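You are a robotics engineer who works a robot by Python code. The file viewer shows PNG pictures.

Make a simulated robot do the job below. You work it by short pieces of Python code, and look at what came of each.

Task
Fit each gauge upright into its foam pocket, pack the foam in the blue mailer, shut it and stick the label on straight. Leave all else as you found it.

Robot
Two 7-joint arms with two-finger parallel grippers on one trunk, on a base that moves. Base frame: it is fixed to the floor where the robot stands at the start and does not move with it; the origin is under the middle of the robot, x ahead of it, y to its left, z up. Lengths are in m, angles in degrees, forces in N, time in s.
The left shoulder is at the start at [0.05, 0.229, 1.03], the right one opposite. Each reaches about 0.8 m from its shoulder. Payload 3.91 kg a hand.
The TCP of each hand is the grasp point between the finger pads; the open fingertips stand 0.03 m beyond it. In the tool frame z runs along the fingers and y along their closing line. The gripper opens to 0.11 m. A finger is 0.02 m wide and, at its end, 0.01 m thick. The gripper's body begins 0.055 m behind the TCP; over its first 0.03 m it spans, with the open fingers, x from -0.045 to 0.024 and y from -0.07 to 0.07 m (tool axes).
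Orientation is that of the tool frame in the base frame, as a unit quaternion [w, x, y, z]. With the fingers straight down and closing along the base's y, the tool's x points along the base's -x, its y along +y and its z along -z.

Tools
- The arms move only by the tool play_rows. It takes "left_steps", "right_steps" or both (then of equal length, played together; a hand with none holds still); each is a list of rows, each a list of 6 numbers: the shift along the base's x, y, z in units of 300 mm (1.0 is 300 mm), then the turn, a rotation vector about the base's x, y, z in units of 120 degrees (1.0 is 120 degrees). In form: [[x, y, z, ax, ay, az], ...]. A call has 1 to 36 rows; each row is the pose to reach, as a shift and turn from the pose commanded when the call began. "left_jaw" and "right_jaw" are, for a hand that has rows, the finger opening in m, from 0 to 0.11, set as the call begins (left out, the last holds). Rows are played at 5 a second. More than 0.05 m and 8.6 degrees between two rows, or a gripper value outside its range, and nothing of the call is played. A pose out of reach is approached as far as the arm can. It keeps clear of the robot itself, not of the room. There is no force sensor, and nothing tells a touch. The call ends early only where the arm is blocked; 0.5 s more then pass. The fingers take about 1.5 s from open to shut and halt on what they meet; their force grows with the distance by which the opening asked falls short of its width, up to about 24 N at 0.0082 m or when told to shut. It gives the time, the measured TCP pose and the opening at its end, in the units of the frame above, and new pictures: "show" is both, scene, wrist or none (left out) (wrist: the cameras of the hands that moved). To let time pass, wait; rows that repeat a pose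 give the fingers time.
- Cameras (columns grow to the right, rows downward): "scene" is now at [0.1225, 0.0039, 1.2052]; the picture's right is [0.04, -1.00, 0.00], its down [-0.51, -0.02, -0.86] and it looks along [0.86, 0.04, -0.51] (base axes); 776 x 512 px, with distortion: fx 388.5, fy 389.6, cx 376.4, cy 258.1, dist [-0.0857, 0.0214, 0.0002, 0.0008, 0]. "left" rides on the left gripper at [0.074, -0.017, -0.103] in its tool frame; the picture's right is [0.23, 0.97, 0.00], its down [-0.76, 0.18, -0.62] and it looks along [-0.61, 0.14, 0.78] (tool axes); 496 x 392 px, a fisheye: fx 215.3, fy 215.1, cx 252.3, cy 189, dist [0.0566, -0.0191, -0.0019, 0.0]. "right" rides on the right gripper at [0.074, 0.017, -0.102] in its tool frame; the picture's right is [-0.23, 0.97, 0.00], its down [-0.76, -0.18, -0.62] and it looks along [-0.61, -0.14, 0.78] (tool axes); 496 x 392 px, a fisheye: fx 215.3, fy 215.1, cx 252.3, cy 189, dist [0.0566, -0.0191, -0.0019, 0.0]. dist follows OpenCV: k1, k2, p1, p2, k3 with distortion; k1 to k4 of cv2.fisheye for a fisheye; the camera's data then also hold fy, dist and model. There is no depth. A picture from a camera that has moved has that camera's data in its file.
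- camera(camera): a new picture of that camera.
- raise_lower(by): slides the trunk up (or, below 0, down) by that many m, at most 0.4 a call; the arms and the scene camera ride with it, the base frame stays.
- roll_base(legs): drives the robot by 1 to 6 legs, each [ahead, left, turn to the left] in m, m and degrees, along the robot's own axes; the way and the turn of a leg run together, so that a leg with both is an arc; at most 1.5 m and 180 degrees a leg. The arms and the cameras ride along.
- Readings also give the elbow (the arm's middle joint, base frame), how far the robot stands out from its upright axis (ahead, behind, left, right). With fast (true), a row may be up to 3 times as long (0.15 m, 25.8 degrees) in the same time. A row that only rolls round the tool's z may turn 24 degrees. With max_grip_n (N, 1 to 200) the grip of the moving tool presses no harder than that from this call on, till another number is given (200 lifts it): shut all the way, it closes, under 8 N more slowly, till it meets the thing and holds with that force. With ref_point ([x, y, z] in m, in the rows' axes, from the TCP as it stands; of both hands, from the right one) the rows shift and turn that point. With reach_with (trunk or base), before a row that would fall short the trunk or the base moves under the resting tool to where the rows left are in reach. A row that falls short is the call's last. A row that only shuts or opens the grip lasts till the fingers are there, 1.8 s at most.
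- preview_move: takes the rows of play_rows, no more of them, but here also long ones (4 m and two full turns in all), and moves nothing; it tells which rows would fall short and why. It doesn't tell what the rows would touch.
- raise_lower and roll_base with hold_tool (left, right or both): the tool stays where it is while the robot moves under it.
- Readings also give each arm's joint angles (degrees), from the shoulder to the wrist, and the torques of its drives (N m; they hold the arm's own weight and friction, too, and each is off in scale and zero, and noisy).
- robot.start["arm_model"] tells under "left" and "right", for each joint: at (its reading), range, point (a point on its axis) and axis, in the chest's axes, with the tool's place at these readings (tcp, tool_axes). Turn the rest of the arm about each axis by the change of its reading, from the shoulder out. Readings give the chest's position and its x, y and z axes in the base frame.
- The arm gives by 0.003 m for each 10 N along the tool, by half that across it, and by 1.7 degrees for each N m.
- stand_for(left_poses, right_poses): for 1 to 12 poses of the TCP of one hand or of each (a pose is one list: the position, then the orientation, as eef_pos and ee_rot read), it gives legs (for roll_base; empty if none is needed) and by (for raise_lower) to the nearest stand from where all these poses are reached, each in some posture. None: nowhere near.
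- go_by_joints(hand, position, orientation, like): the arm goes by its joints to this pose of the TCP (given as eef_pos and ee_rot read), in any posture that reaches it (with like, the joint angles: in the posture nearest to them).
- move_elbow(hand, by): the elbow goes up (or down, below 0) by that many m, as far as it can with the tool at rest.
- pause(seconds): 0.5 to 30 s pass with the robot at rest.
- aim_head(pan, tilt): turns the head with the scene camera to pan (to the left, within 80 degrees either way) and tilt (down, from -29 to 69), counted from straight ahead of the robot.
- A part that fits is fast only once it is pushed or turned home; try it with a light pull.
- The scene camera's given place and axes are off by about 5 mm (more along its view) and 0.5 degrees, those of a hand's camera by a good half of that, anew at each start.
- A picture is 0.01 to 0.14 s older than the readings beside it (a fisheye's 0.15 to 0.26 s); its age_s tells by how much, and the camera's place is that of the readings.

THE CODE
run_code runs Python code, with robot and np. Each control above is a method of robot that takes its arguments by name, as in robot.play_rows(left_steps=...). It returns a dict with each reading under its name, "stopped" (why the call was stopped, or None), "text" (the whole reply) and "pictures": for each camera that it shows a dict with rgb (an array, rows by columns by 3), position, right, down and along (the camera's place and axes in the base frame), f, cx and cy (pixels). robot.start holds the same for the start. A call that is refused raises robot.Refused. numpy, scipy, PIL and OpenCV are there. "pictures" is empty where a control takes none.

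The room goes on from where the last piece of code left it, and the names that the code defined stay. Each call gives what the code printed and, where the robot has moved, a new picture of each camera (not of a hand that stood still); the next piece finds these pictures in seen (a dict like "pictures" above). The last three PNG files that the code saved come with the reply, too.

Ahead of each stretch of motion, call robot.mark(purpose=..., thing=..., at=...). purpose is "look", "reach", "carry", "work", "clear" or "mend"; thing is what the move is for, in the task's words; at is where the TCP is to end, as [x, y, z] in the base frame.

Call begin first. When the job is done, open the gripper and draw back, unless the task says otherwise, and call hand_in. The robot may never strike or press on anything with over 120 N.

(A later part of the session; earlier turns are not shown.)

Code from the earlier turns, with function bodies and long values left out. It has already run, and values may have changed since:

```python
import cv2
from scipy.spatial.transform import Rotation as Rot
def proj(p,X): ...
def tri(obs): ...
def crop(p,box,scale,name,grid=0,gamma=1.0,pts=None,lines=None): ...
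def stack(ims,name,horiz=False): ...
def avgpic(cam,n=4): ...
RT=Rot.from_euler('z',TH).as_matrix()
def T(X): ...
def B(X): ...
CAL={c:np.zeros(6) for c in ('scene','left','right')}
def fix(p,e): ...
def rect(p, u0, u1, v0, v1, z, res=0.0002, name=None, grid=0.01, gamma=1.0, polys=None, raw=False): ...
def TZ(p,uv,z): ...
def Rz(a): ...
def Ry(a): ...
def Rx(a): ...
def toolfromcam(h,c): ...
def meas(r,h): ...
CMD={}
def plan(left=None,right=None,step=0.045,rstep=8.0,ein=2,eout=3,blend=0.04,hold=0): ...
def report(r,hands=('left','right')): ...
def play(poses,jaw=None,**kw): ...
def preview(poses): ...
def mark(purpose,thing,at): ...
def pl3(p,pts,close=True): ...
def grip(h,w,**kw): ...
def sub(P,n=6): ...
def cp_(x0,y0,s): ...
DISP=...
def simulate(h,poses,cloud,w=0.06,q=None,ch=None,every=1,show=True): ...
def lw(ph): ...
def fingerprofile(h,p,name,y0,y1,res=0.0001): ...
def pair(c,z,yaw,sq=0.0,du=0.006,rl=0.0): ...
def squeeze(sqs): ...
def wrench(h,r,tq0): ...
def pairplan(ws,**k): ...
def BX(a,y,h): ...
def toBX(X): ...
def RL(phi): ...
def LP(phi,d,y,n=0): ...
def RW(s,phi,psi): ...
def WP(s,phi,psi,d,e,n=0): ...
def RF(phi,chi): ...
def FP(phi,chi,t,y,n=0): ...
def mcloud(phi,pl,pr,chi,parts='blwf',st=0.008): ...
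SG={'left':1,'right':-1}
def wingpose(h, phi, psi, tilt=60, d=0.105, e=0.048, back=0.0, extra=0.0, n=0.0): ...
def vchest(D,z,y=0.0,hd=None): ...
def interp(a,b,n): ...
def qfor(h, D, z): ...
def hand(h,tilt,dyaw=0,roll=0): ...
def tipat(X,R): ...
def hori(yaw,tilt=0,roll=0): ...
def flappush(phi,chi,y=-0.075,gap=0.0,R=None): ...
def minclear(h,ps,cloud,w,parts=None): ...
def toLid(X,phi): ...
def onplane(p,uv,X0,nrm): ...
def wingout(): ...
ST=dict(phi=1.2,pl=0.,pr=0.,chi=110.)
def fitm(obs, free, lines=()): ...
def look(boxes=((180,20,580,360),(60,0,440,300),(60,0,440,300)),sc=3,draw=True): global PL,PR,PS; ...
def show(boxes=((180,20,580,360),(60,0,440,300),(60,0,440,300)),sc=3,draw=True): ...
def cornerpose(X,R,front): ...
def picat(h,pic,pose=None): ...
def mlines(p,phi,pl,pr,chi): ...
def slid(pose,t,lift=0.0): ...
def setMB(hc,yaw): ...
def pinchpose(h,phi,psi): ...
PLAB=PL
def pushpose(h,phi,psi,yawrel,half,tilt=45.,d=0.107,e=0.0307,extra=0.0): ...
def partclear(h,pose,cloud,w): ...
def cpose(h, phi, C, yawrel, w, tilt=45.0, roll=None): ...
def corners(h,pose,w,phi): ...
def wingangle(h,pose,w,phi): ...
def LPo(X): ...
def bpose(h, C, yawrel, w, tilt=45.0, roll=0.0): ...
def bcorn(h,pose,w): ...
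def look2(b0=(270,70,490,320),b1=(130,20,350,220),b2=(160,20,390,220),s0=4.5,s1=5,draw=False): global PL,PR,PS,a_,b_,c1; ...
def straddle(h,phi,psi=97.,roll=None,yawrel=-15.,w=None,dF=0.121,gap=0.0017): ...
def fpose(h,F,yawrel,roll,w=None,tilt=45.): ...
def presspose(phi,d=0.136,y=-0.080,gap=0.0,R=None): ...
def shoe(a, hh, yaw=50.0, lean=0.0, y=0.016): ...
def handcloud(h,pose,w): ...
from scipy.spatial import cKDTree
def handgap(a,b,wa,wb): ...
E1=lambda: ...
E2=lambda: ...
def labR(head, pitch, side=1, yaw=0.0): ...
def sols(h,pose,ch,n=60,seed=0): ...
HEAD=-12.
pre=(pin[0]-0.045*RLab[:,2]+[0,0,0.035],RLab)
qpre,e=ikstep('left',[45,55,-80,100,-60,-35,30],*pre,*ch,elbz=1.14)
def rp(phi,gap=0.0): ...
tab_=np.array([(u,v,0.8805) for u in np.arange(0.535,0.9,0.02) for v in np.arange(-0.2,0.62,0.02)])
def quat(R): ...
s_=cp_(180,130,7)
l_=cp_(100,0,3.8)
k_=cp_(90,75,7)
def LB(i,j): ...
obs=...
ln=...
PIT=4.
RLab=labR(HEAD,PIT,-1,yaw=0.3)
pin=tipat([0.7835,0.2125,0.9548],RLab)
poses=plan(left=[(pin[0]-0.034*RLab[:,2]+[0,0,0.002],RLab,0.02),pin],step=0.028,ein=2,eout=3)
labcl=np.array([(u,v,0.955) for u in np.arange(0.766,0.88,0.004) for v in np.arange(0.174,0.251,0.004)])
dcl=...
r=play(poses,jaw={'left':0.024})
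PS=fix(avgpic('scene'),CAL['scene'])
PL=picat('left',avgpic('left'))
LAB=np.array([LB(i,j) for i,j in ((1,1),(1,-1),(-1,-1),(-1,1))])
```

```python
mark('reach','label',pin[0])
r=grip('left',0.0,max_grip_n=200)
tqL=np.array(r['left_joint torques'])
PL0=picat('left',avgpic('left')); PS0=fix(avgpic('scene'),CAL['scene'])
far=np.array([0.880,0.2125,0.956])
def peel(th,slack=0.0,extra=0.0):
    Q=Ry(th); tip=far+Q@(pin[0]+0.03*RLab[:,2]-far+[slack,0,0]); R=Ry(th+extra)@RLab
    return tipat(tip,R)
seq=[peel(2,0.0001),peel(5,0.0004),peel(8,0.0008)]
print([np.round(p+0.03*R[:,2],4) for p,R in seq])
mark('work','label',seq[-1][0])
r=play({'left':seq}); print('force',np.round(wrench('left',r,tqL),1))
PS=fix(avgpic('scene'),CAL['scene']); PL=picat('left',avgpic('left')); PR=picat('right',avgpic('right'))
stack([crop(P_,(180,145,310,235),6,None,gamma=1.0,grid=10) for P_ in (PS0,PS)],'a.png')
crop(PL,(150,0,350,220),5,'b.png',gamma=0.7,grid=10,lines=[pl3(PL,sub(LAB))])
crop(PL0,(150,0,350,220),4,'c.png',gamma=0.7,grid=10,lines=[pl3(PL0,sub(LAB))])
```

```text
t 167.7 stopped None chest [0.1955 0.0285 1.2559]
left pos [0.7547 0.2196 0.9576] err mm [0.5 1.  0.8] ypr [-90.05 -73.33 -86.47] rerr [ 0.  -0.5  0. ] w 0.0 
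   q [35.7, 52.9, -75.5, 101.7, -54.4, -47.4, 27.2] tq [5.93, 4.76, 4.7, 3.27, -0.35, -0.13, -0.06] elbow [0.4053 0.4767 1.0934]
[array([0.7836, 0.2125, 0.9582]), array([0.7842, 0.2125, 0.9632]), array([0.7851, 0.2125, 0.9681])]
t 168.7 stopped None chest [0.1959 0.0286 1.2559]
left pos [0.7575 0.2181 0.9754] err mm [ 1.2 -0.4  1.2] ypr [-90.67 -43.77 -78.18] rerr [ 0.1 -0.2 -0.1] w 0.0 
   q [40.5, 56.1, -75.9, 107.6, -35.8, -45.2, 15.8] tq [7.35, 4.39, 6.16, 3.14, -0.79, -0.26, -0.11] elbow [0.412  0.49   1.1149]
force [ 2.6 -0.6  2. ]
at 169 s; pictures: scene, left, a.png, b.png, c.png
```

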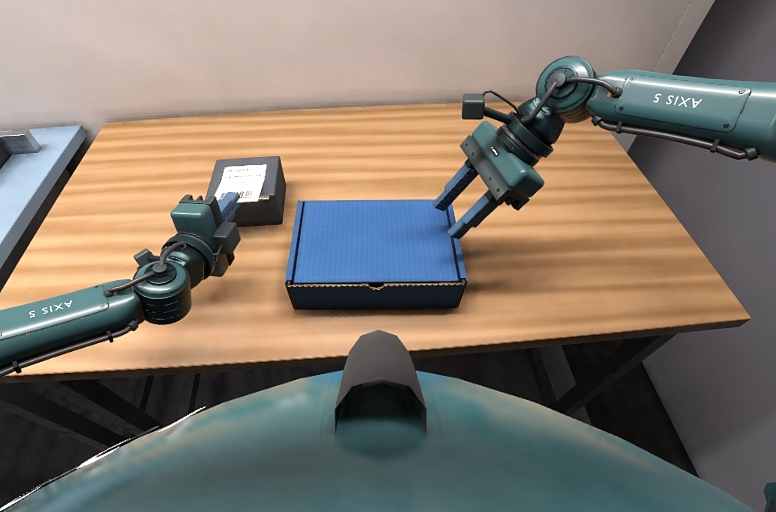

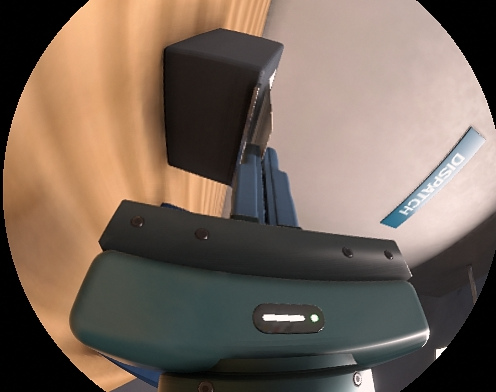

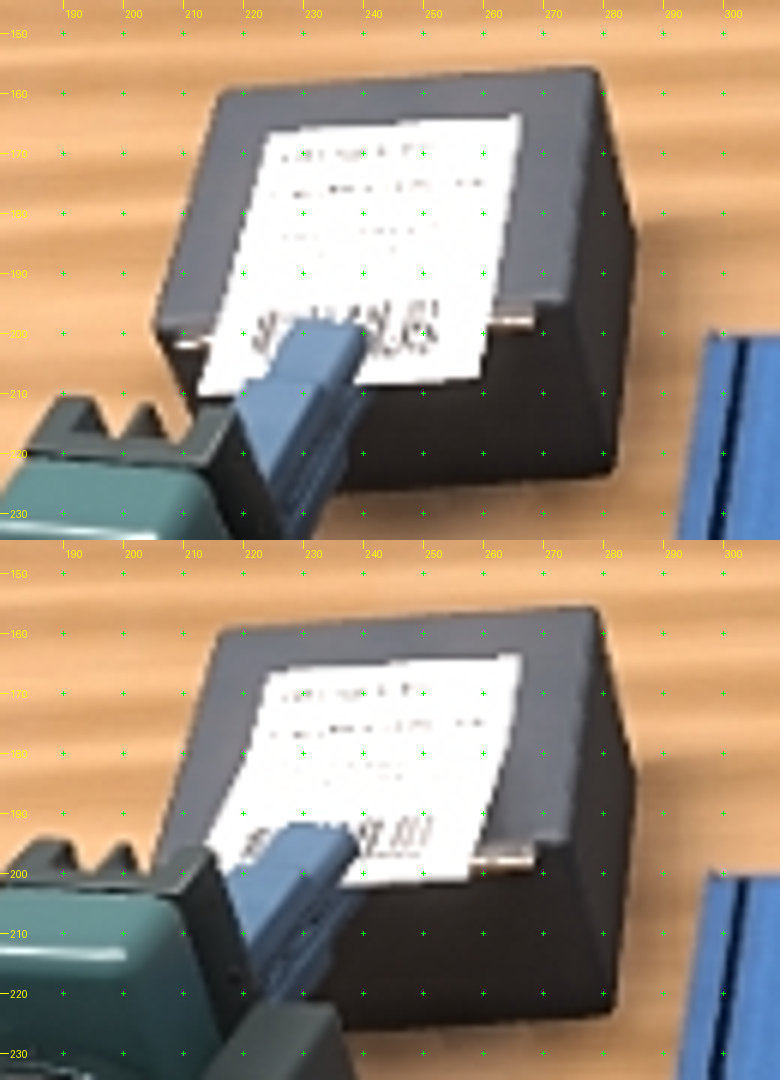

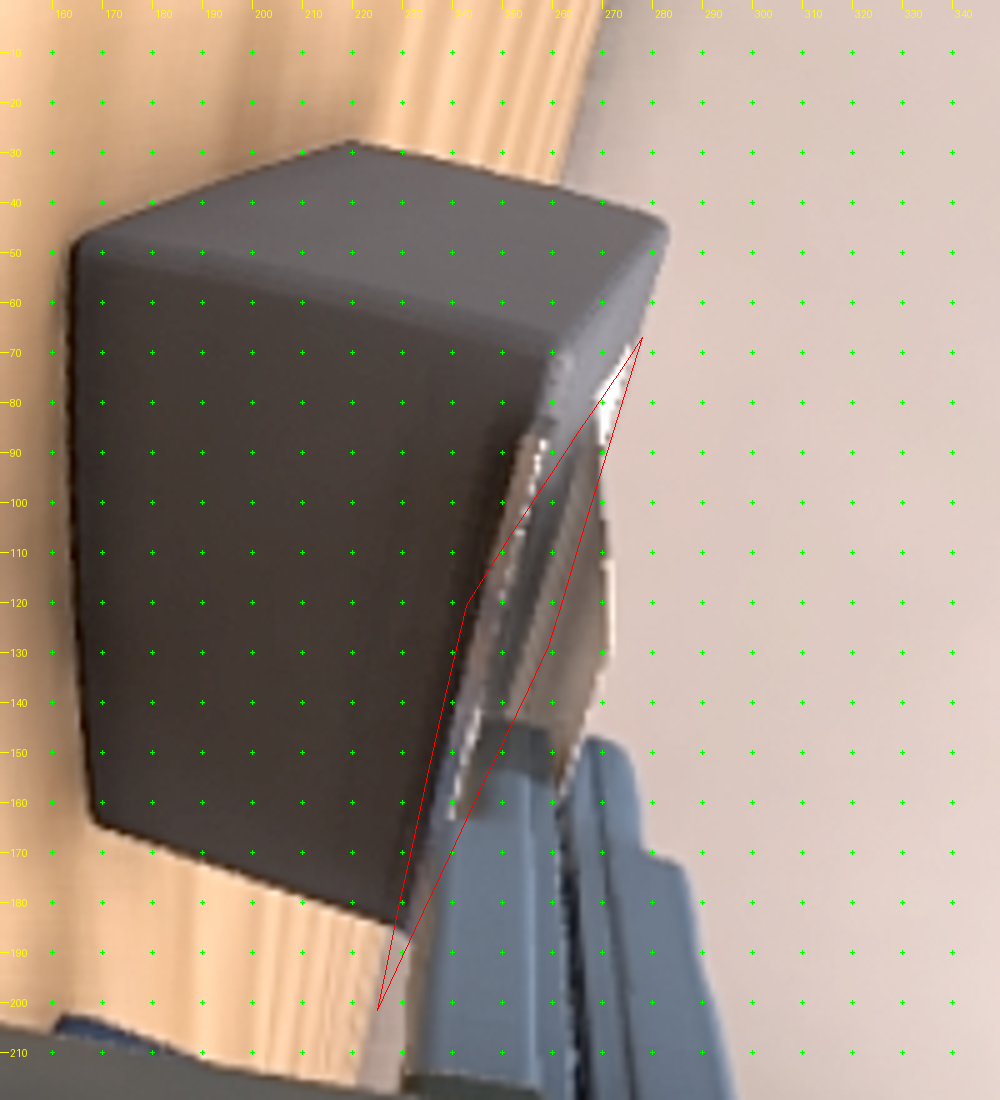

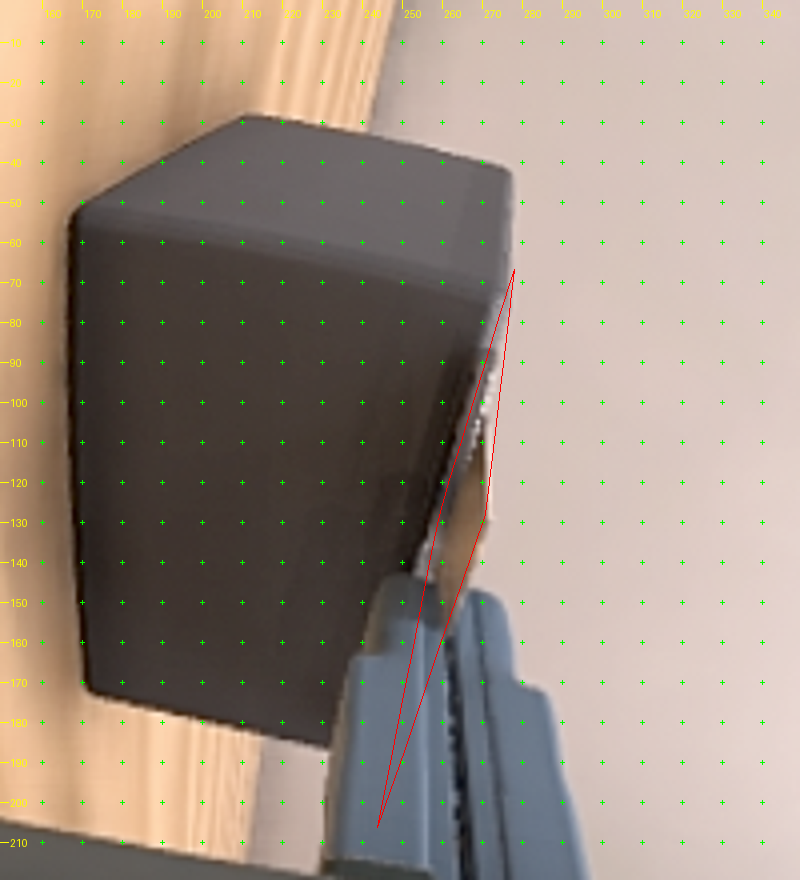

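```python
def lpose(tip,pitch,yaw=0.3): return tipat(tip,labR(HEAD,pitch,-1,yaw=yaw))
seq=[lpose((0.7872,0.2125,0.976),14),lpose((0.7905,0.2125,0.986),15),lpose((0.7940,0.2125,0.997),14.5),lpose((0.7955,0.2125,1.009),12),lpose((0.794,0.2125,1.021),8),lpose((0.790,0.2115,1.030),4),lpose((0.786,0.210,1.034),2)]
mark('carry','label',seq[-1][0])
r=play({'left':seq}); print('force',np.round(wrench('left',r,tqL),1))
PS=fix(avgpic('scene'),CAL['scene']); PL=picat('left',avgpic('left')); PR=picat('right',avgpic('right'))
crop(PS,(160,100,320,240),6,'a.png',gamma=1.0,grid=10)
crop(PL,(130,0,350,220),5,'b.png',gamma=0.7,grid=10)
crop(PR,(100,0,496,150),3,'c.png',gamma=0.8,grid=10)
```

```text
t 170.5 stopped None chest [0.1958 0.0286 1.2563]
left pos [0.7566 0.2163 1.0353] err mm [-0.   0.2  0.3] ypr [-80.93 -84.44 -87.9 ] rerr [-0.3  0.1  0.1] w 0.0 
   q [41.8, 57.9, -73.9, 112.5, -42.5, -48.9, 17.4] tq [7.03, 4.08, 5.93, 3.34, -0.8, -0.38, -0.16] elbow [0.4091 0.495  1.1234]
force [ 0.9 -0.   2.6]
at 171 s; pictures: scene, left, a.png, b.png, c.png
```

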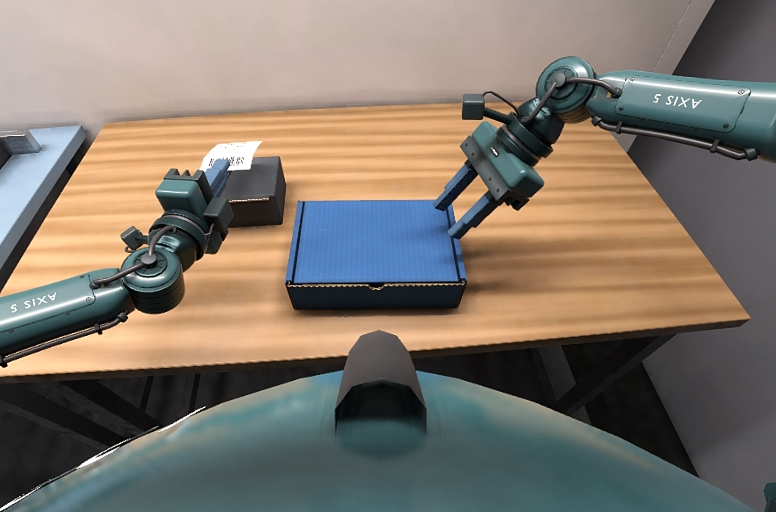

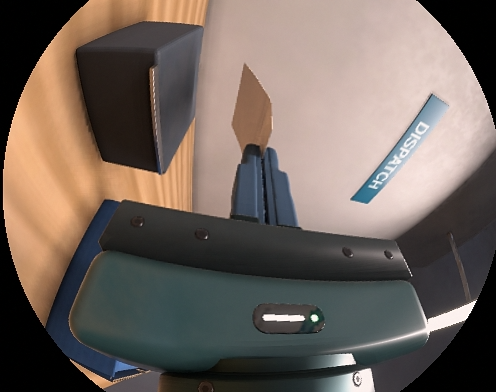

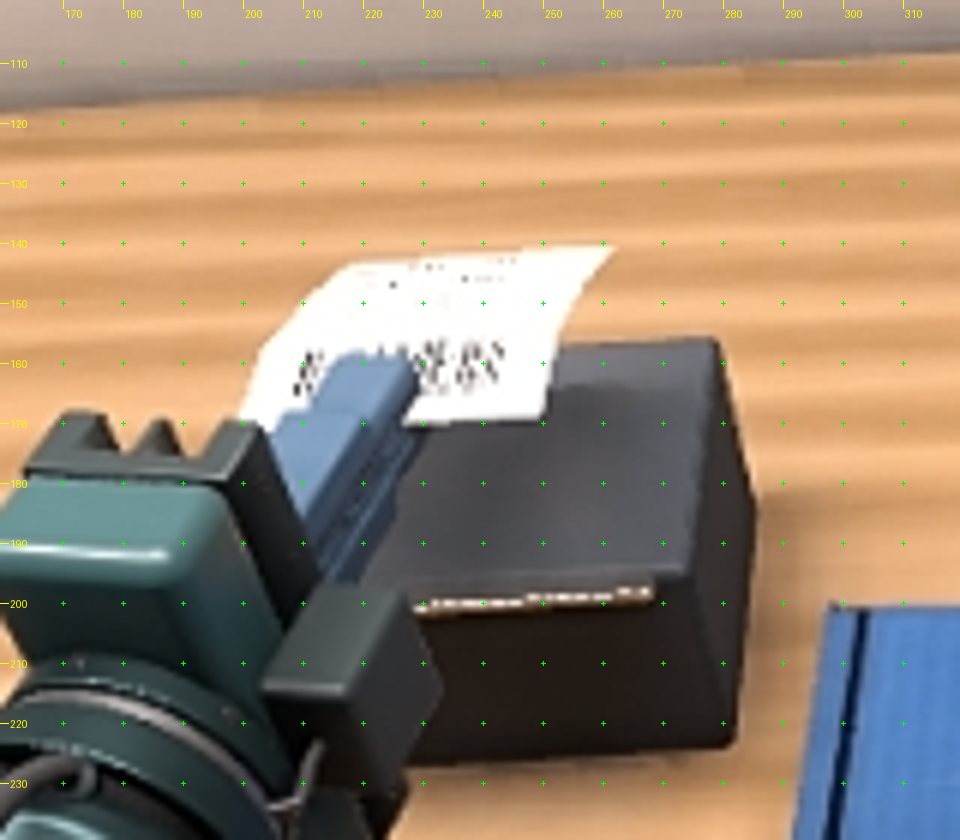

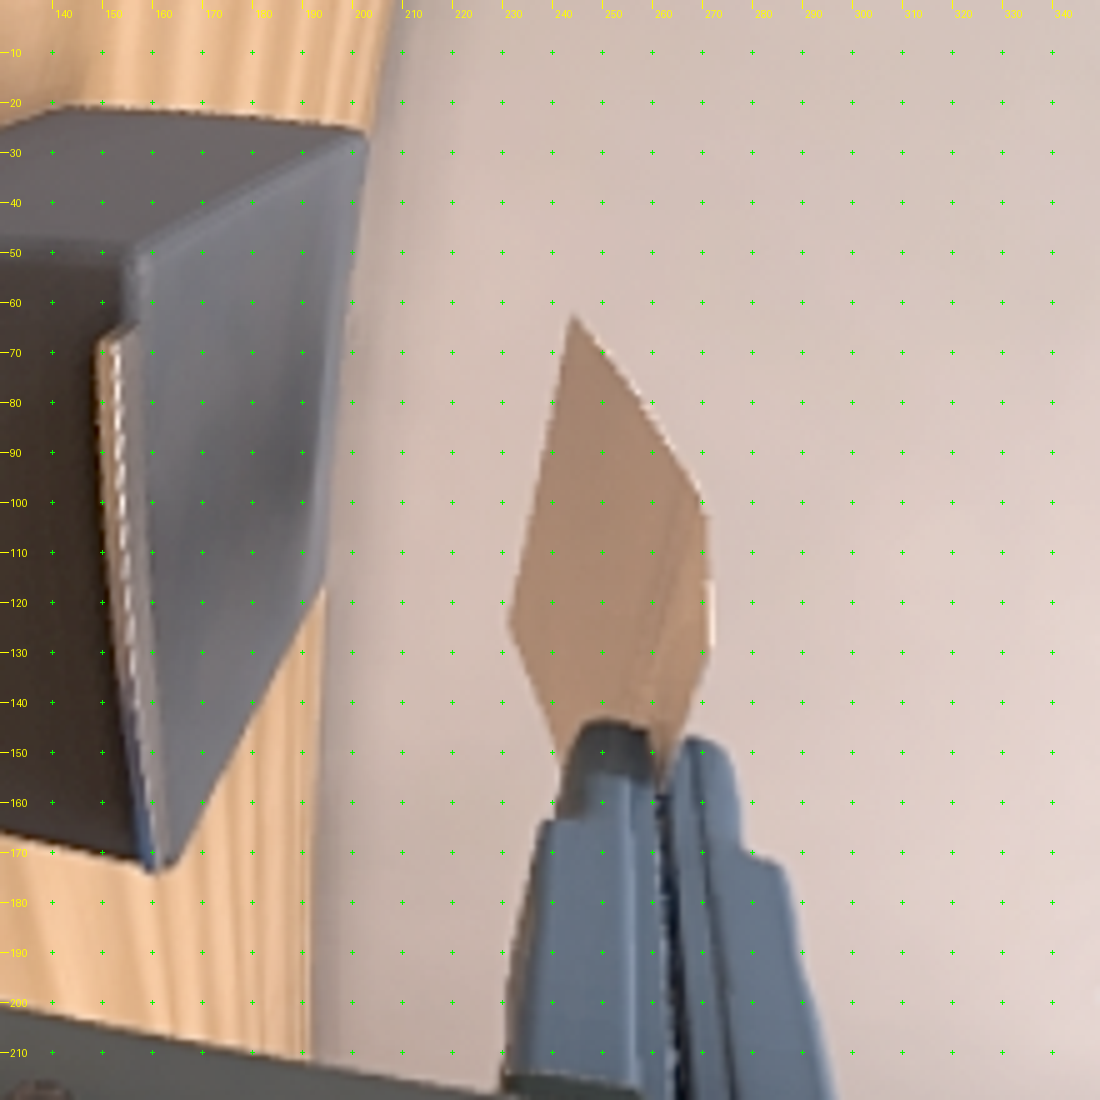

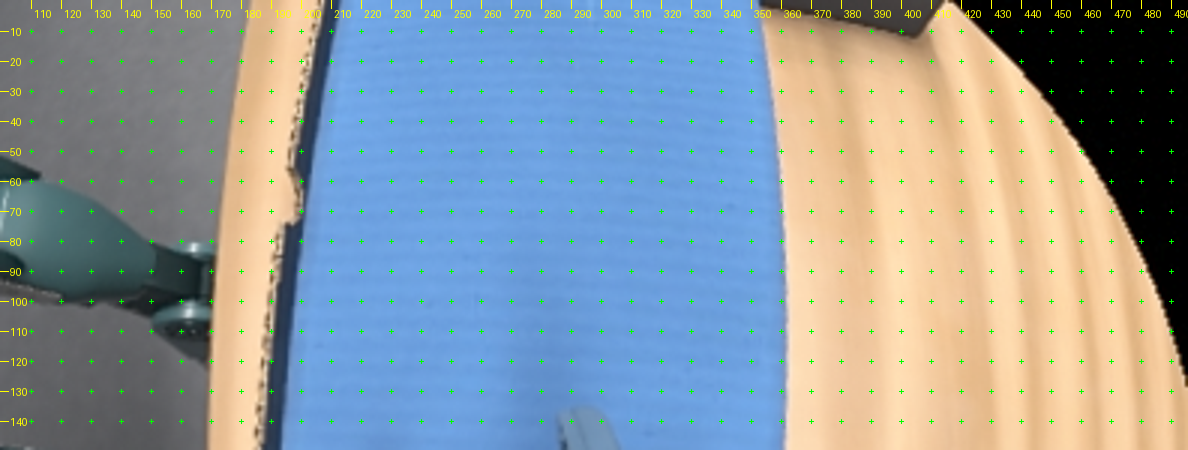

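```python
s_=cp_(160,100,6); l_=cp_(130,0,5)
tipL=CMD['left'][0]+0.03*CMD['left'][1][:,2]
ST.update(lu=tipL[0]-0.0175,lv=0.21,lz=1.034,ly=0.3,lr=0.,k1=15.,k2=2.,sl=0.0285,lw=0.077,lp=2.)
def LH(s,j):
    # point at arc length s from the near edge, side j
    Q=Rz(ST['ly'])@Rx(ST['lr']); P_=np.zeros(3); ang=ST['lp']; rem=s
    for i,(L_,k) in enumerate(((ST['sl'],0),(ST['sl'],ST['k1']),(1,ST['k2']))):
        ang+=k; d_=min(rem,L_); P_+=Ry(ang)@np.array([d_,0,0]); rem-=d_
    return np.array([ST['lu'],ST['lv'],ST['lz']])+Q@(P_+[0,j*ST['lw']/2,0])
LL=0.114
obs=[(PS,s_(350,264),lambda:LH(LL,1)),(PS,s_(615,245),lambda:LH(LL,-1)),(PS,s_(545,419),lambda:LH(0,-1)),(PS,s_(557,335),lambda:LH(ST['sl'],-1)),(PS,s_(259,350),lambda:LH(ST['sl'],1)),
     (PL,l_(573,312),lambda:LH(LL,1)),(PL,l_(509,626),lambda:LH(LL,-1)),(PL,l_(711,655),lambda:LH(0,1)),(PL,l_(708,510),lambda:LH(ST['sl'],1))]
ln=[(PL,l_(560,768),lambda:LH(LL,-1),lambda:LH(0.057,-1)),(PL,l_(670,775),lambda:LH(0,1),lambda:LH(0,-1)),(PL,l_(642,400),lambda:LH(LL,1),lambda:LH(0.03,1)),(PS,s_(410,425),lambda:LH(0,1),lambda:LH(0,-1))]
fitm(obs,['lu','lv','lz','ly','lr','k1','k2','sl'],ln[1:])
print('tip',np.round(tipL,4),[np.round(LH(s,0)-tipL,4) for s in (0,ST['sl'],0.057,LL)])
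for nm,o in (('far left',[(PS,s_(350,264)),(PL,l_(573,312))]),('far right',[(PS,s_(615,245)),(PL,l_(509,626))])):
    X_,e_=tri(o); print(nm,np.round(T(X_),4),e_)
rect(PS,0.59,0.80,-0.16,0.13,0.957,0.00028,'a.png',grid=0.02,gamma=0.6,polys=[[BX(0,.127,0),BX(.163,.127,0),BX(.163,-.127,0),BX(0,-.127,0)]])
rect(PR,0.59,0.80,-0.16,0.13,0.957,0.00028,'b.png',grid=0.02,gamma=0.6,polys=[[BX(0,.127,0),BX(.163,.127,0),BX(.163,-.127,0),BX(0,-.127,0)]])
```

```text
{'lu': 0.7697, 'lv': 0.2078, 'lz': 1.0347, 'ly': 0.2237, 'lr': 0.1971, 'k1': 17.3175, 'k2': -0.0005, 'sl': 0.0347} res [-0.7  0.5 -0.1  0.7 -0.  -0.4  0.9 -0.1  0.9  0.7  1.  -0.5  0.3  0.2  0.7 -0.6 -0.1 -0.   0.1 -1.4 -0. ]
tip [0.786 0.21  1.034] [array([-0.0163, -0.0022,  0.0007]), array([ 0.0184, -0.002 , -0.0005]), array([ 0.0394, -0.0019, -0.0079]), array([ 0.0932, -0.0016, -0.0268])]
far left [0.8807 0.2459 1.0068] [array([0.2, 0.2]), array([ 0.4, -0.2])]
far right [0.8808 0.1695 1.007 ] [array([0.2, 0.3]), array([ 0.4, -0.2])]
at 171 s; pictures: a.png, b.png
```

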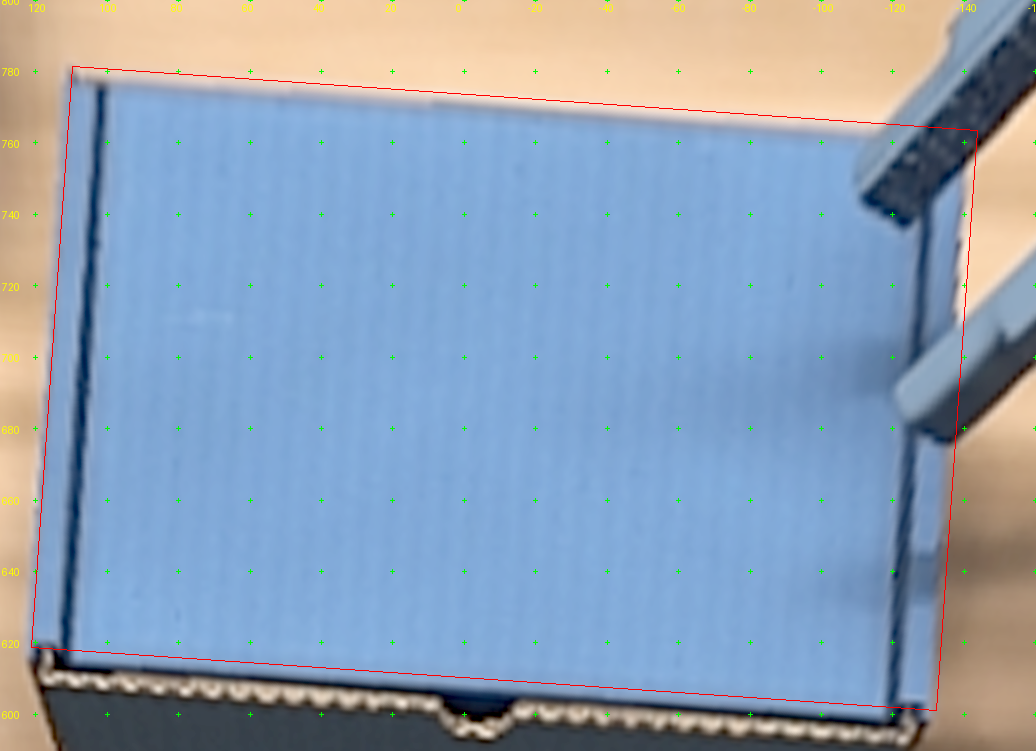

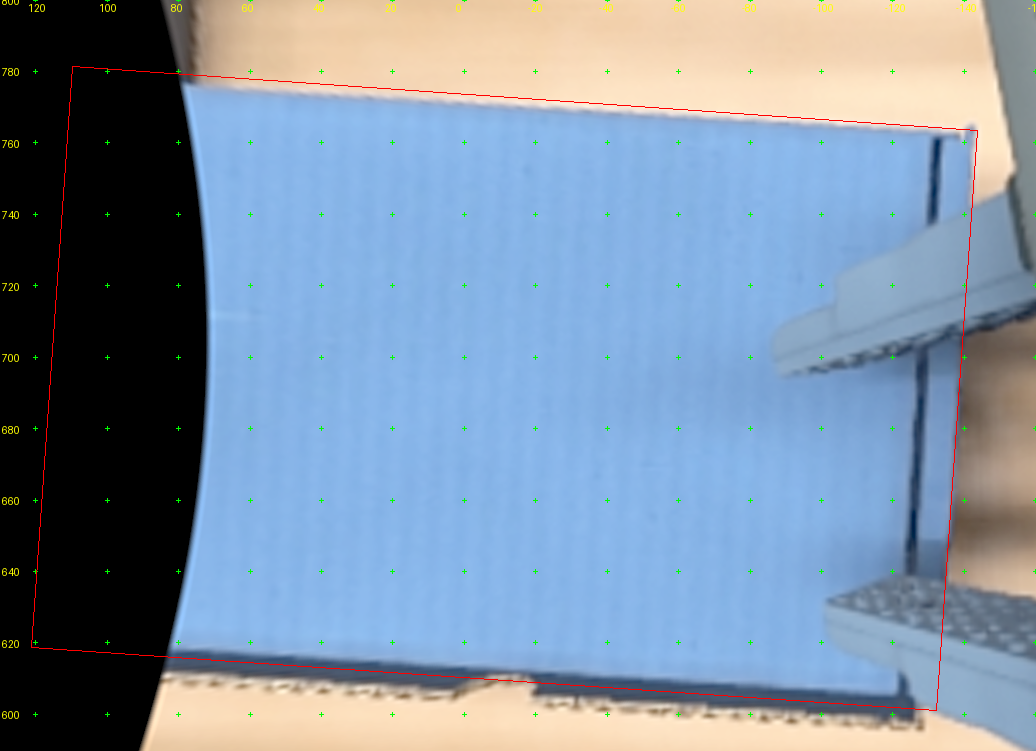

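```python
def edgefit(p,A_,B_,n=25,half=4.0,sign=None,dark=False):
    # sub-pixel points of the strongest edge (or darkest line) near the projected segment A-B
    g=p['rgb'].astype(np.float32); out=[]
    for t in np.linspace(0,1,n):
        X=A_+(B_-A_)*t; q=proj(p,B(X)); q2=proj(p,B(X+(B_-A_)*0.01)); d=(q2-q)/np.linalg.norm(q2-q); nn=np.array([-d[1],d[0]])
        ss=np.arange(-half,half+0.01,0.125); pr=0
        for k in (-1,0,1):
            xy=(q+k*d)[None]+ss[:,None]*nn; pr=pr+cv2.remap(g,xy[None,:,0].astype(np.float32),xy[None,:,1].astype(np.float32),cv2.INTER_CUBIC)[0]
        if dark: v=-pr.sum(1)
        else: v=np.linalg.norm(np.gradient(pr,axis=0),axis=1)
        v=np.convolve(v,np.hanning(11),'same'); v[:5]=v[-5:]=v[5:-5].min(); out.append(q+ss[np.argmax(v)]*nn)
    return np.array(out)
def lineang(P):
    P=np.array(P)[:,:2]; c=P.mean(0); d=np.linalg.svd(P-c)[2][0]; a=np.degrees(np.arctan2(d[1],d[0])); return (a+45)%90-45,np.round(toBX(np.r_[c,0.9567]),4),float(np.std((P-c)@[-d[1],d[0]]))
for nm,p in (('scene',PS),('right',PR)):
    for e_,A_,B_,dk in (('back',BX(0.003,0.07,0),BX(0.003,-0.08,0),False),('left gap',BX(0.015,0.116,0),BX(0.15,0.116,0),True),('right gap',BX(0.01,-0.114,0),BX(0.11,-0.114,0),True),('front',BX(0.161,0.07,-0.003),BX(0.161,0.02,-0.003),False)):
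        if (nm,e_) in (('right','left gap'),('scene','right gap')): continue
        E=edgefit(p,A_,B_,half=3.0,dark=dk); a,c,sd=lineang([TZ(p,uv,0.9567) for uv in E]); print(nm,e_,round(a,2),c,round(sd,4))
def rp_(x,y): return np.array([0.80-y*0.00028,0.13-x*0.00028,0.957])
X_,e_=tri([(PS,proj(PS,B(rp_(230,318)))),(PR,proj(PR,B(rp_(258,316))))]); print('scratch',toBX(T(X_)),e_)
X_,e_=tri([(PS,proj(PS,B(rp_(888,721)))),(PR,proj(PR,B(rp_(897,696))))]); print('lid corner',toBX(T(X_)),e_)
```

```text
scene back -4.17 [ 0.0018 -0.005   0.    ] 0.0002
scene left gap -3.64 [0.0821 0.1182 0.    ] 0.0002
scene front -4.3 [0.166  0.0446 0.    ] 0.0001
right back -3.46 [ 0.0017 -0.0048  0.    ] 0.0001
right right gap -3.21 [ 0.06   -0.1155  0.    ] 0.0013
right front -3.44 [0.1602 0.0429 0.    ] 0.0001
scratch [ 0.0645  0.0775 -0.0049] [array([0.9, 1.1]), array([ 1.1, -1.4])]
lid corner [ 0.1623 -0.1155 -0.0061] [array([0.2, 0. ]), array([ 0.1, -0.2])]
at 171 s; pictures: none, as the robot has not moved
```

```python
setMB([0.7724,-0.0162,0.9567],-3.8)
def lidh(a): return 0.0003-0.034*a
AF=0.0245; YL=0.002; LYAW=-3.72
def lb(a,hh,pitch,y=None,yaw=None): return lpose(BX(a,YL if y is None else y,hh),pitch,LYAW if yaw is None else yaw)
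hov=lb(AF+0.0932,0.040,2)
wl=[(lpose((0.675,0.13,1.034),2,-2.5))+(0.07,),lb(AF+0.0932,0.062,2,y=0.012)+(0.02,),hov]
RV=hori(0,0)
def rv(a,hh,y=0.0,R=None): return tipat(BX(a,y,hh),RV if R is None else R)
wr=[(rv(0.06,0.095,y=-0.06)[0],hori(-22,8),0.04),rv(0.043,0.075)]
poses=plan(left=wl,right=wr,step=0.03,ein=3,eout=3)
WR=0.026
clB=np.r_[mcloud(91.5,90,90,90,'bl'),DISP,tab_]
print(minclear('left',poses['left'],clB,0.001)); print([handgap(a,b,0.001,WR) for a,b in zip(poses['left'],poses['right'])])
Rel_=[(CMD['left'][1].T@(LH(s,j)-CMD['left'][0])) for s in np.linspace(0.02,LL,8) for j in np.linspace(-1,1,7)]
print([round(float(min((p+np.array(Rel_)@R.T)[:,2])),3) for p,R in poses['left']])
print([round(float(cKDTree(handcloud('right',b,WR)).query(a[0]+np.array(Rel_)@a[1].T)[0].min()),3) for a,b in zip(poses['left'],poses['right'])])
land=lb(AF+0.0962,lidh(0.12)+0.0125,12)
pp={'left':poses['left']+interp(hov,land,4),'right':poses['right']+interp(poses['right'][-1],rv(0.043,0),4)}
preview(pp); simulate('left',pp['left'],clB,0.001,every=4); simulate('right',pp['right'],clB,WR,every=4)
```

```text
[('body', 0.062), ('body', 0.052), ('body', 0.037), ('body', 0.023), ('body', 0.016), ('body', 0.024), ('body', 0.03), ('body', 0.031), ('body', 0.032), ('body', 0.034), ('body', 0.035), ('f-', 0.032), ('f-', 0.024)]
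[0.256, 0.238, 0.213, 0.192, 0.172, 0.152, 0.134, 0.117, 0.096, 0.072, 0.062, 0.063, 0.067]
[1.007, 1.007, 1.007, 1.007, 1.007, 1.005, 1.004, 1.001, 0.998, 0.995, 0.99, 0.977, 0.97]
[0.274, 0.254, 0.227, 0.2, 0.174, 0.147, 0.118, 0.088, 0.058, 0.036, 0.034, 0.043, 0.049]
17 rows; every row is in reach
0 [0.75  0.211 1.035] e0.000 q [ 41  58 -74 113 -43 -50  17] elb [0.41 0.49 1.12] {'body': 0.062, 'f-': 0.064, 't-': 0.068}
4 [0.676 0.155 1.035] e0.000 q [ 36  54 -78 125 -46 -62   9] elb [0.4  0.48 1.1 ] {'body': 0.016, 'wrist': 0.061, 'f-': 0.066}
8 [0.635 0.065 1.026] e0.000 q [ 34  38 -82 124 -49 -72  -1] elb [0.42 0.41 1.04] {'body': 0.032, 'f-': 0.053, 'rail': 0.054}
12 [0.626 0.002 0.998] e0.000 q [ 33  25 -85 113 -53 -74  -1] elb [0.43 0.35 1.01] {'f-': 0.024, 't-': 0.032, 'rail': 0.034}
16 [0.624 0.002 0.972] e0.000 q [ 32  25 -83 114 -42 -74  -4] elb [0.43 0.35 1.01] {'f-': -0.0, 't-': 0.002, 't+': 0.012}
0 [ 0.676 -0.123  1.029] e0.000 q [  91   39 -105   85  -54   63  -75] elb [ 0.47 -0.4   1.26] {'t-': 0.042, 't+': 0.044, 'f-': 0.06}
4 [ 0.692 -0.098  1.055] e0.000 q [  96   27 -105   77  -60   75  -89] elb [ 0.5  -0.35  1.28] {'t-': 0.067, 't+': 0.069, 'f-': 0.085}
8 [ 0.711 -0.064  1.074] e0.000 q [ 100   15 -106   70  -68   82 -108] elb [ 0.52 -0.29  1.3 ] {'t-': 0.087, 't+': 0.088, 'f-': 0.109}
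12 [ 0.729 -0.013  1.062] e0.000 q [  99    5 -107   64  -75   80 -124] elb [ 0.53 -0.24  1.3 ] {'t+': 0.076, 't-': 0.076, 'f+': 0.098}
16 [ 0.729 -0.013  0.987] e0.000 q [  92    3 -110   62  -79   73 -124] elb [ 0.54 -0.23  1.26] {'t-': 0.001, 't+': 0.001, 'f-': 0.023}
at 171 s; pictures: scene
```

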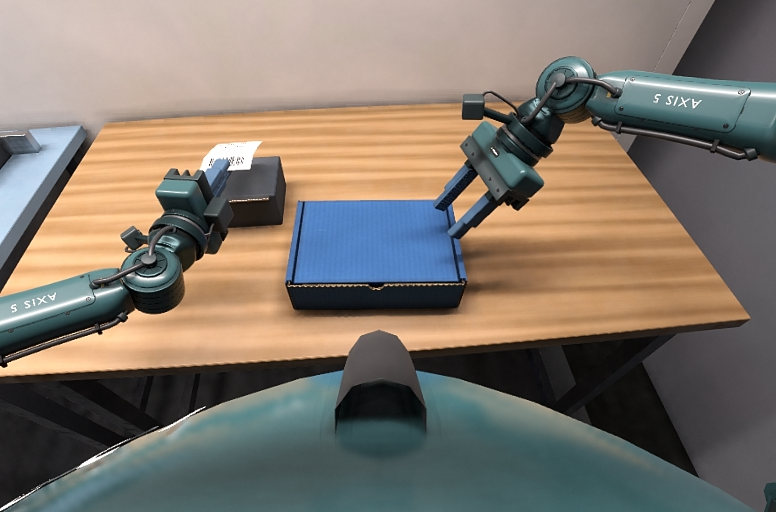

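```python
hov=lb(AF+0.0932,0.046,2)
wl=[(lpose((0.672,0.135,1.036),2,-2.5))+(0.07,),lb(AF+0.0932,0.066,2,y=0.012)+(0.02,),hov]
wr=[(rv(0.06,0.095,y=-0.06)[0],hori(-22,8),0.04),rv(0.043,0.072)]
poses=plan(left=wl,right=wr,step=0.03,ein=3,eout=3)
mark('carry','label',hov[0])
r=play(poses,jaw={'right':WR})
PS=fix(avgpic('scene'),CAL['scene']); PL=picat('left',avgpic('left')); PR=picat('right',avgpic('right'))
crop(PS,(270,150,490,320),5,'a.png',gamma=0.8,grid=10)
crop(PL,(130,0,350,220),5,'b.png',gamma=0.7,grid=10)
crop(PR,(40,0,460,260),2.8,'c.png',gamma=0.8,grid=10)
```

```text
t 173.6 stopped None chest [0.1958 0.0285 1.2566]
left pos [0.626  0.0023 1.0048] err mm [-0.2  0.6  1.1] ypr [-93.77 -80.84 -88.04] rerr [-0. -0. -0.] w 0.0 
   q [33.2, 25.3, -84.7, 114.6, -52.1, -74.7, -2.4] tq [6.14, -0.95, 4.4, 5.33, -1.1, 0.03, -0.09] elbow [0.435  0.3561 1.0144]
right pos [ 0.7294 -0.0121  1.06  ] err mm [-0.1  1.3  1.3] ypr [-3.71 -0.11  0.12] rerr [-0.1 -0.1  0.1] w 0.0261 
   q [98.7, 5.0, -106.4, 64.8, -75.4, 79.9, -123.6] tq [18.1, 0.12, 4.8, -1.57, -0.14, -0.14, 0.12] elbow [ 0.5341 -0.2337  1.2957]
at 174 s; pictures: scene, right, left, a.png, b.png, c.png
```

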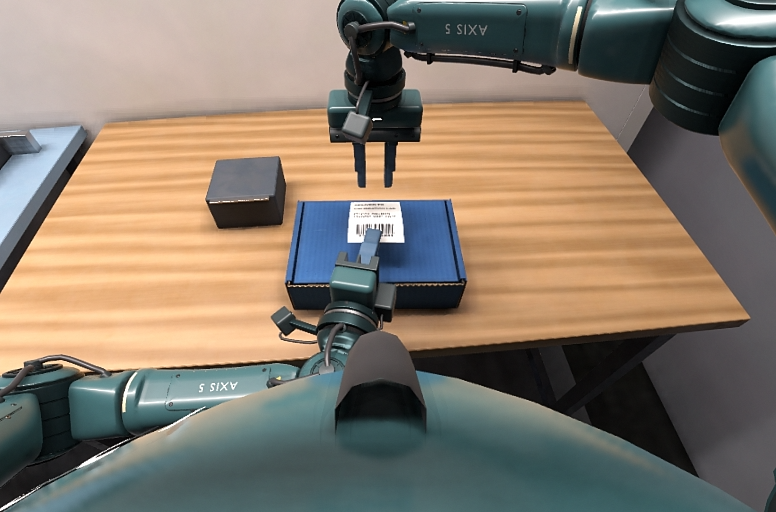

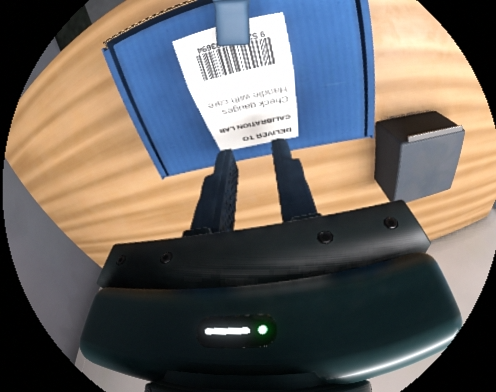

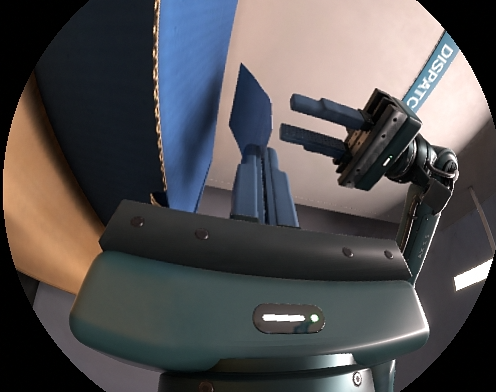

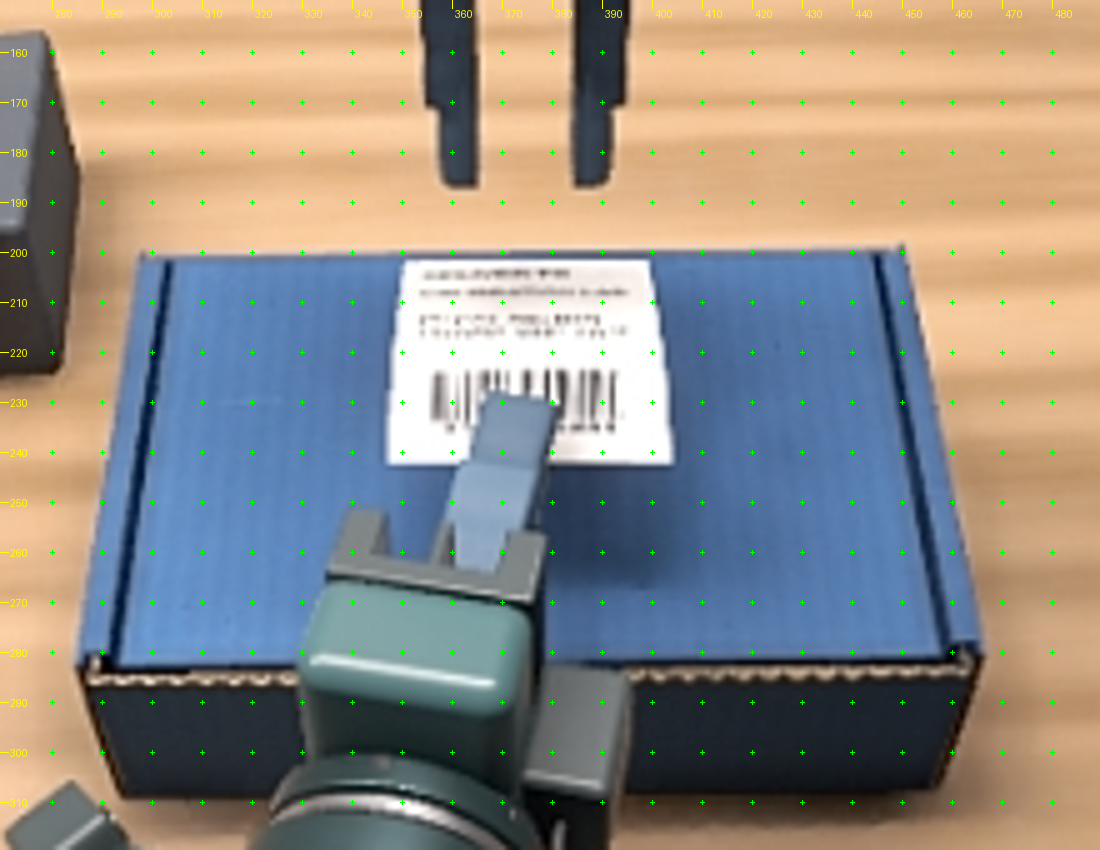

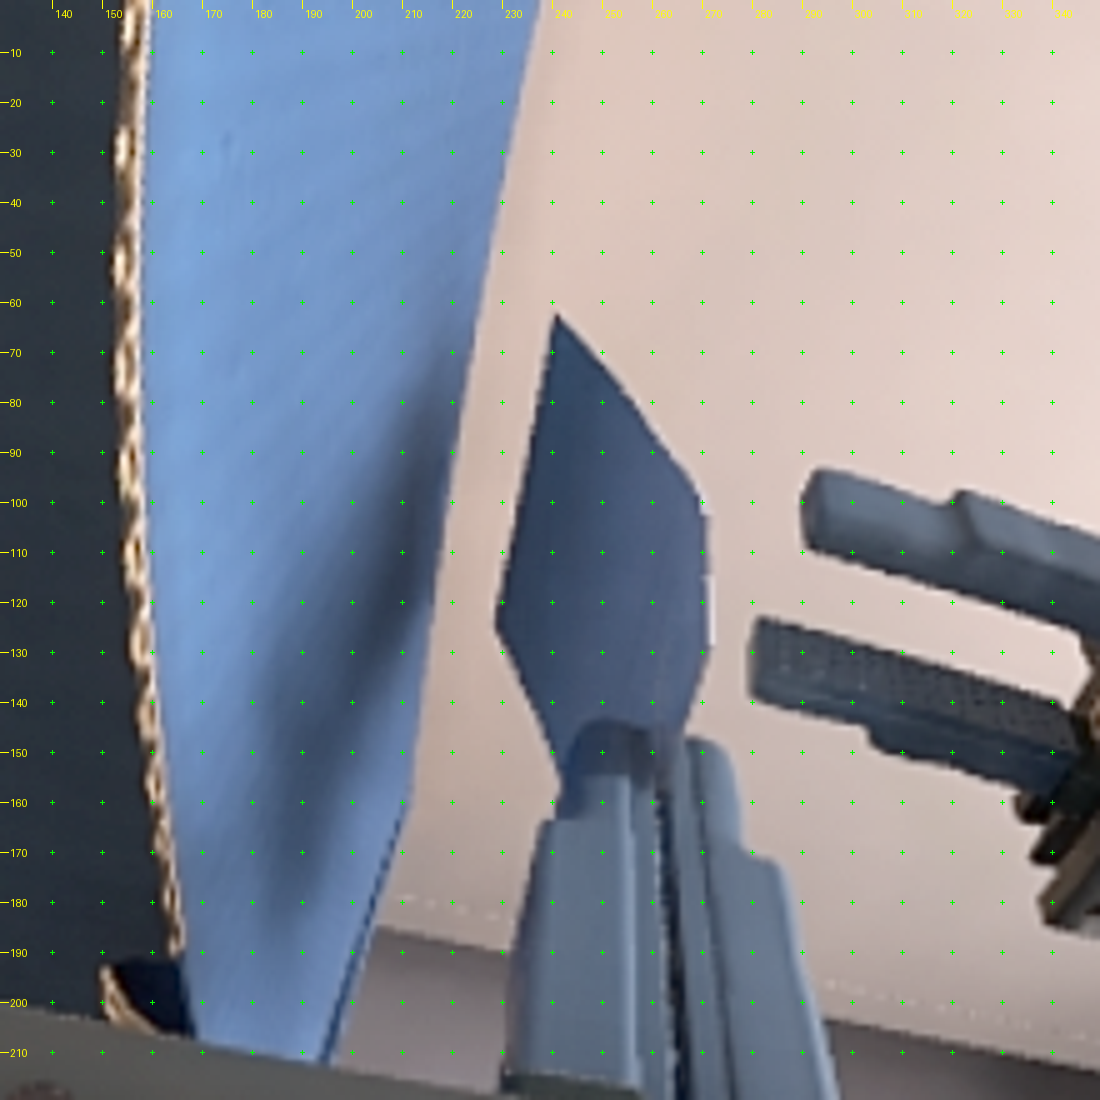

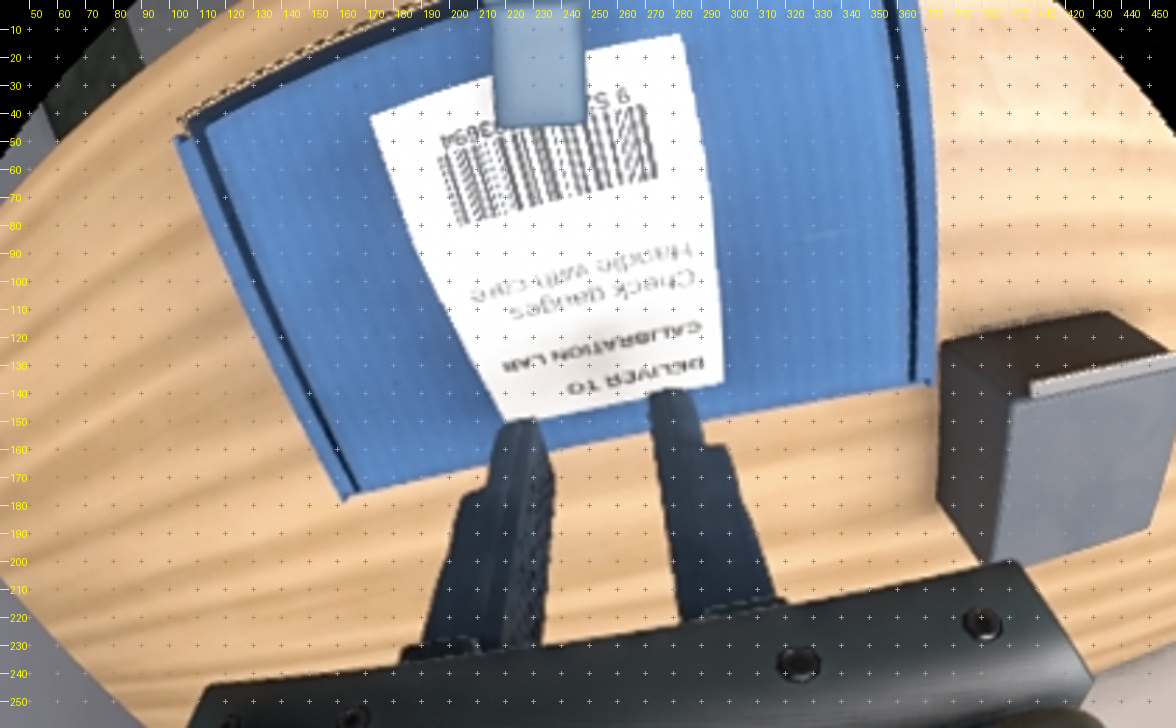

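```python
s_=cp_(270,150,5); l_=cp_(130,0,5); k_=cp_(40,0,2.8)
Cn={}
for nm,o in (('far left',[(PS,s_(403,261)),(PL,l_(555,312)),(PR,k_(724,382))]),('far right',[(PS,s_(650,260)),(PL,l_(494,626)),(PR,k_(507,422))]),
             ('near left',[(PS,s_(386,465)),(PL,l_(711,655)),(PR,k_(680,33))]),('near right',[(PS,s_(675,464)),(PR,k_(370,116))])):
    X_,e_=tri(o); Cn[nm]=T(X_); print(nm,np.round(toBX(T(X_)),4),e_)
for nm,p in (('scene',PS),('right',PR)):
    for e_,A_,B_,dk in (('back R',BX(0.002,-0.05,0),BX(0.002,-0.11,0),False),('back L',BX(0.002,0.06,0),BX(0.002,0.11,0),False),('left gap',BX(0.015,0.116,-0.001),BX(0.15,0.116,-0.001),True),('right gap',BX(0.015,-0.116,-0.001),BX(0.15,-0.116,-0.001),True)):
        E=edgefit(p,A_,B_,half=3.0,dark=dk); a,c,sd=lineang([TZ(p,uv,0.956) for uv in E]); print(nm,e_,round(a,2),c,round(sd,4))
    zn=(Cn['near left'][2]+Cn['near right'][2])/2; zf=(Cn['far left'][2]+Cn['far right'][2])/2
    mixp=lambda a,b,t:Cn[a]+(Cn[b]-Cn[a])*t
    E=np.r_[edgefit(p,mixp('near left','near right',0.04),mixp('near left','near right',0.25),8,3),edgefit(p,mixp('near left','near right',0.75),mixp('near left','near right',0.96),8,3)]
    print(nm,'label near',lineang([TZ(p,uv,zn) for uv in E]))
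    pts=[TZ(p,uv,z) for uv,z in ([(s_(403,261),zf),(s_(650,260),zf),(s_(386,465),zn),(s_(675,464),zn)] if nm=='scene' else [(k_(724,382),zf),(k_(507,422),zf),(k_(680,33),zn),(k_(370,116),zn)])]
    d=(pts[0]+pts[1]-pts[2]-pts[3])/2; print(nm,'label axis',round(np.degrees(np.arctan2(d[1],d[0])),2),np.round(toBX(np.mean(pts,0)),4))
# lid height from the left camera's grazing view
ST['th']=0.0
fitm([],['th'],[(PL,l_(*xy),lambda:BX(0.003,.127,ST['th']),lambda:BX(0.003,-.127,ST['th'])) for xy in [(520,90),(470,350),(430,640)]])
fitm([],['th'],[(PL,l_(*xy),lambda:BX(0.167,.127,ST['th']),lambda:BX(0.167,-.127,ST['th'])) for xy in [(131,100),(126,400),(148,700),(177,930)]])
```

```text
far left [0.0242 0.0388 0.016 ] [array([0.5, 0.6]), array([ 1.3, -1.7]), array([-1. ,  0.1])]
far right [ 0.0248 -0.0381  0.0157] [array([-0.2,  0.7]), array([ 0.5, -0.5]), array([-0.9,  0.7])]
near left [0.1336 0.0393 0.0465] [array([ 0.5, -0. ]), array([ 0.6, -2.4]), array([-1., -1.])]
near right [ 0.133  -0.0375  0.0446] [array([-0.2,  0.1]), array([-0.4,  0.2])]
scene back R -3.92 [ 0.0015 -0.0801  0.    ] 0.0001
scene back L -4.32 [0.0012 0.0851 0.    ] 0.0001
scene left gap -3.64 [0.0824 0.118  0.    ] 0.0001
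scene right gap -4.14 [ 0.083 -0.115  0.   ] 0.0002
scene label near (np.float64(-4.731314005437781), array([0.1331, 0.0009, 0.    ]), 0.0002520621011437419)
scene label axis -4.1 [0.0781 0.0009 0.0307]
right back R -1.9 [ 0.0006 -0.0806  0.    ] 0.001
right back L -3.39 [0.0008 0.0853 0.    ] 0.0002
right left gap -2.73 [0.0825 0.1167 0.    ] 0.0007
right right gap -4.61 [ 0.0826 -0.1142  0.    ] 0.0003
right label near (np.float64(-3.799030143299916), array([0.1328, 0.001 , 0.    ]), 5.409871714639193e-05)
right label axis -3.85 [0.0789 0.0015 0.0307]
{'th': -0.0023} res [-0.1  0.3 -0.3]
{'th': -0.0043} res [-0.1  0.4 -0.1 -0.3]
at 174 s; pictures: none, as the robot has not moved
```

```python
def lidh(a): return -0.001-0.027*a
pl_=[lb(a,hh,p_) for a,hh,p_ in [(0.1174,0.040,2),(0.1172,0.032,2),(0.1178,0.025,4),(0.1194,0.018,8),(0.1204,0.012,11.5),(0.1208,0.0085,13)]]
pr_=[rv(0.043,hh,0.001) for hh in (0.067,0.058,0.048,0.037,0.026,0.015,0.005,-0.002,-0.005)]
poses={'left':pl_+[pl_[-1]]*3,'right':pr_}
tq0={h:np.array(r[h+'_joint torques']) for h in SG}
mark('work','label',pl_[-1][0])
r=play(poses)
for h in SG: print(h,'force',np.round(wrench(h,r,tq0[h]),1))
PS=fix(avgpic('scene'),CAL['scene']); PL=picat('left',avgpic('left')); PR=picat('right',avgpic('right'))
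crop(PS,(270,150,490,320),5,'a.png',gamma=0.8,grid=10)
crop(PL,(160,20,380,220),5,'b.png',gamma=0.7,grid=10)
crop(PR,(40,0,460,260),2.8,'c.png',gamma=0.8,grid=10)
```

```text
t 175.6 stopped None chest [0.1969 0.0287 1.2565]
left pos [0.6248 0.0032 0.9726] err mm [0.9 1.3 0.8] ypr [-93.89 -43.32 -77.05] rerr [ 0.  -0.  -0.1] w 0.0 
   q [31.7, 25.1, -82.3, 114.8, -40.8, -73.9, -4.9] tq [6.31, -0.68, 3.88, 5.28, -0.94, 0.25, -0.1] elbow [0.4299 0.3552 1.0109]
right pos [ 0.7299 -0.0128  0.9864] err mm [ 0.4 -0.5  4.7] ypr [-3.82 -0.11  0.  ] rerr [-0.  -0.1 -0. ] w 0.0256 
   q [91.3, 3.5, -109.4, 62.2, -79.6, 73.6, -123.9] tq [12.62, -0.46, 2.74, -1.49, -0.29, -0.54, 0.2] elbow [ 0.5382 -0.2294  1.2562]
left force [ 0.4 -1.1 -0.8]
right force [  1.8   1.3 -11.4]
at 176 s; pictures: scene, right, left, a.png, b.png, c.png
```

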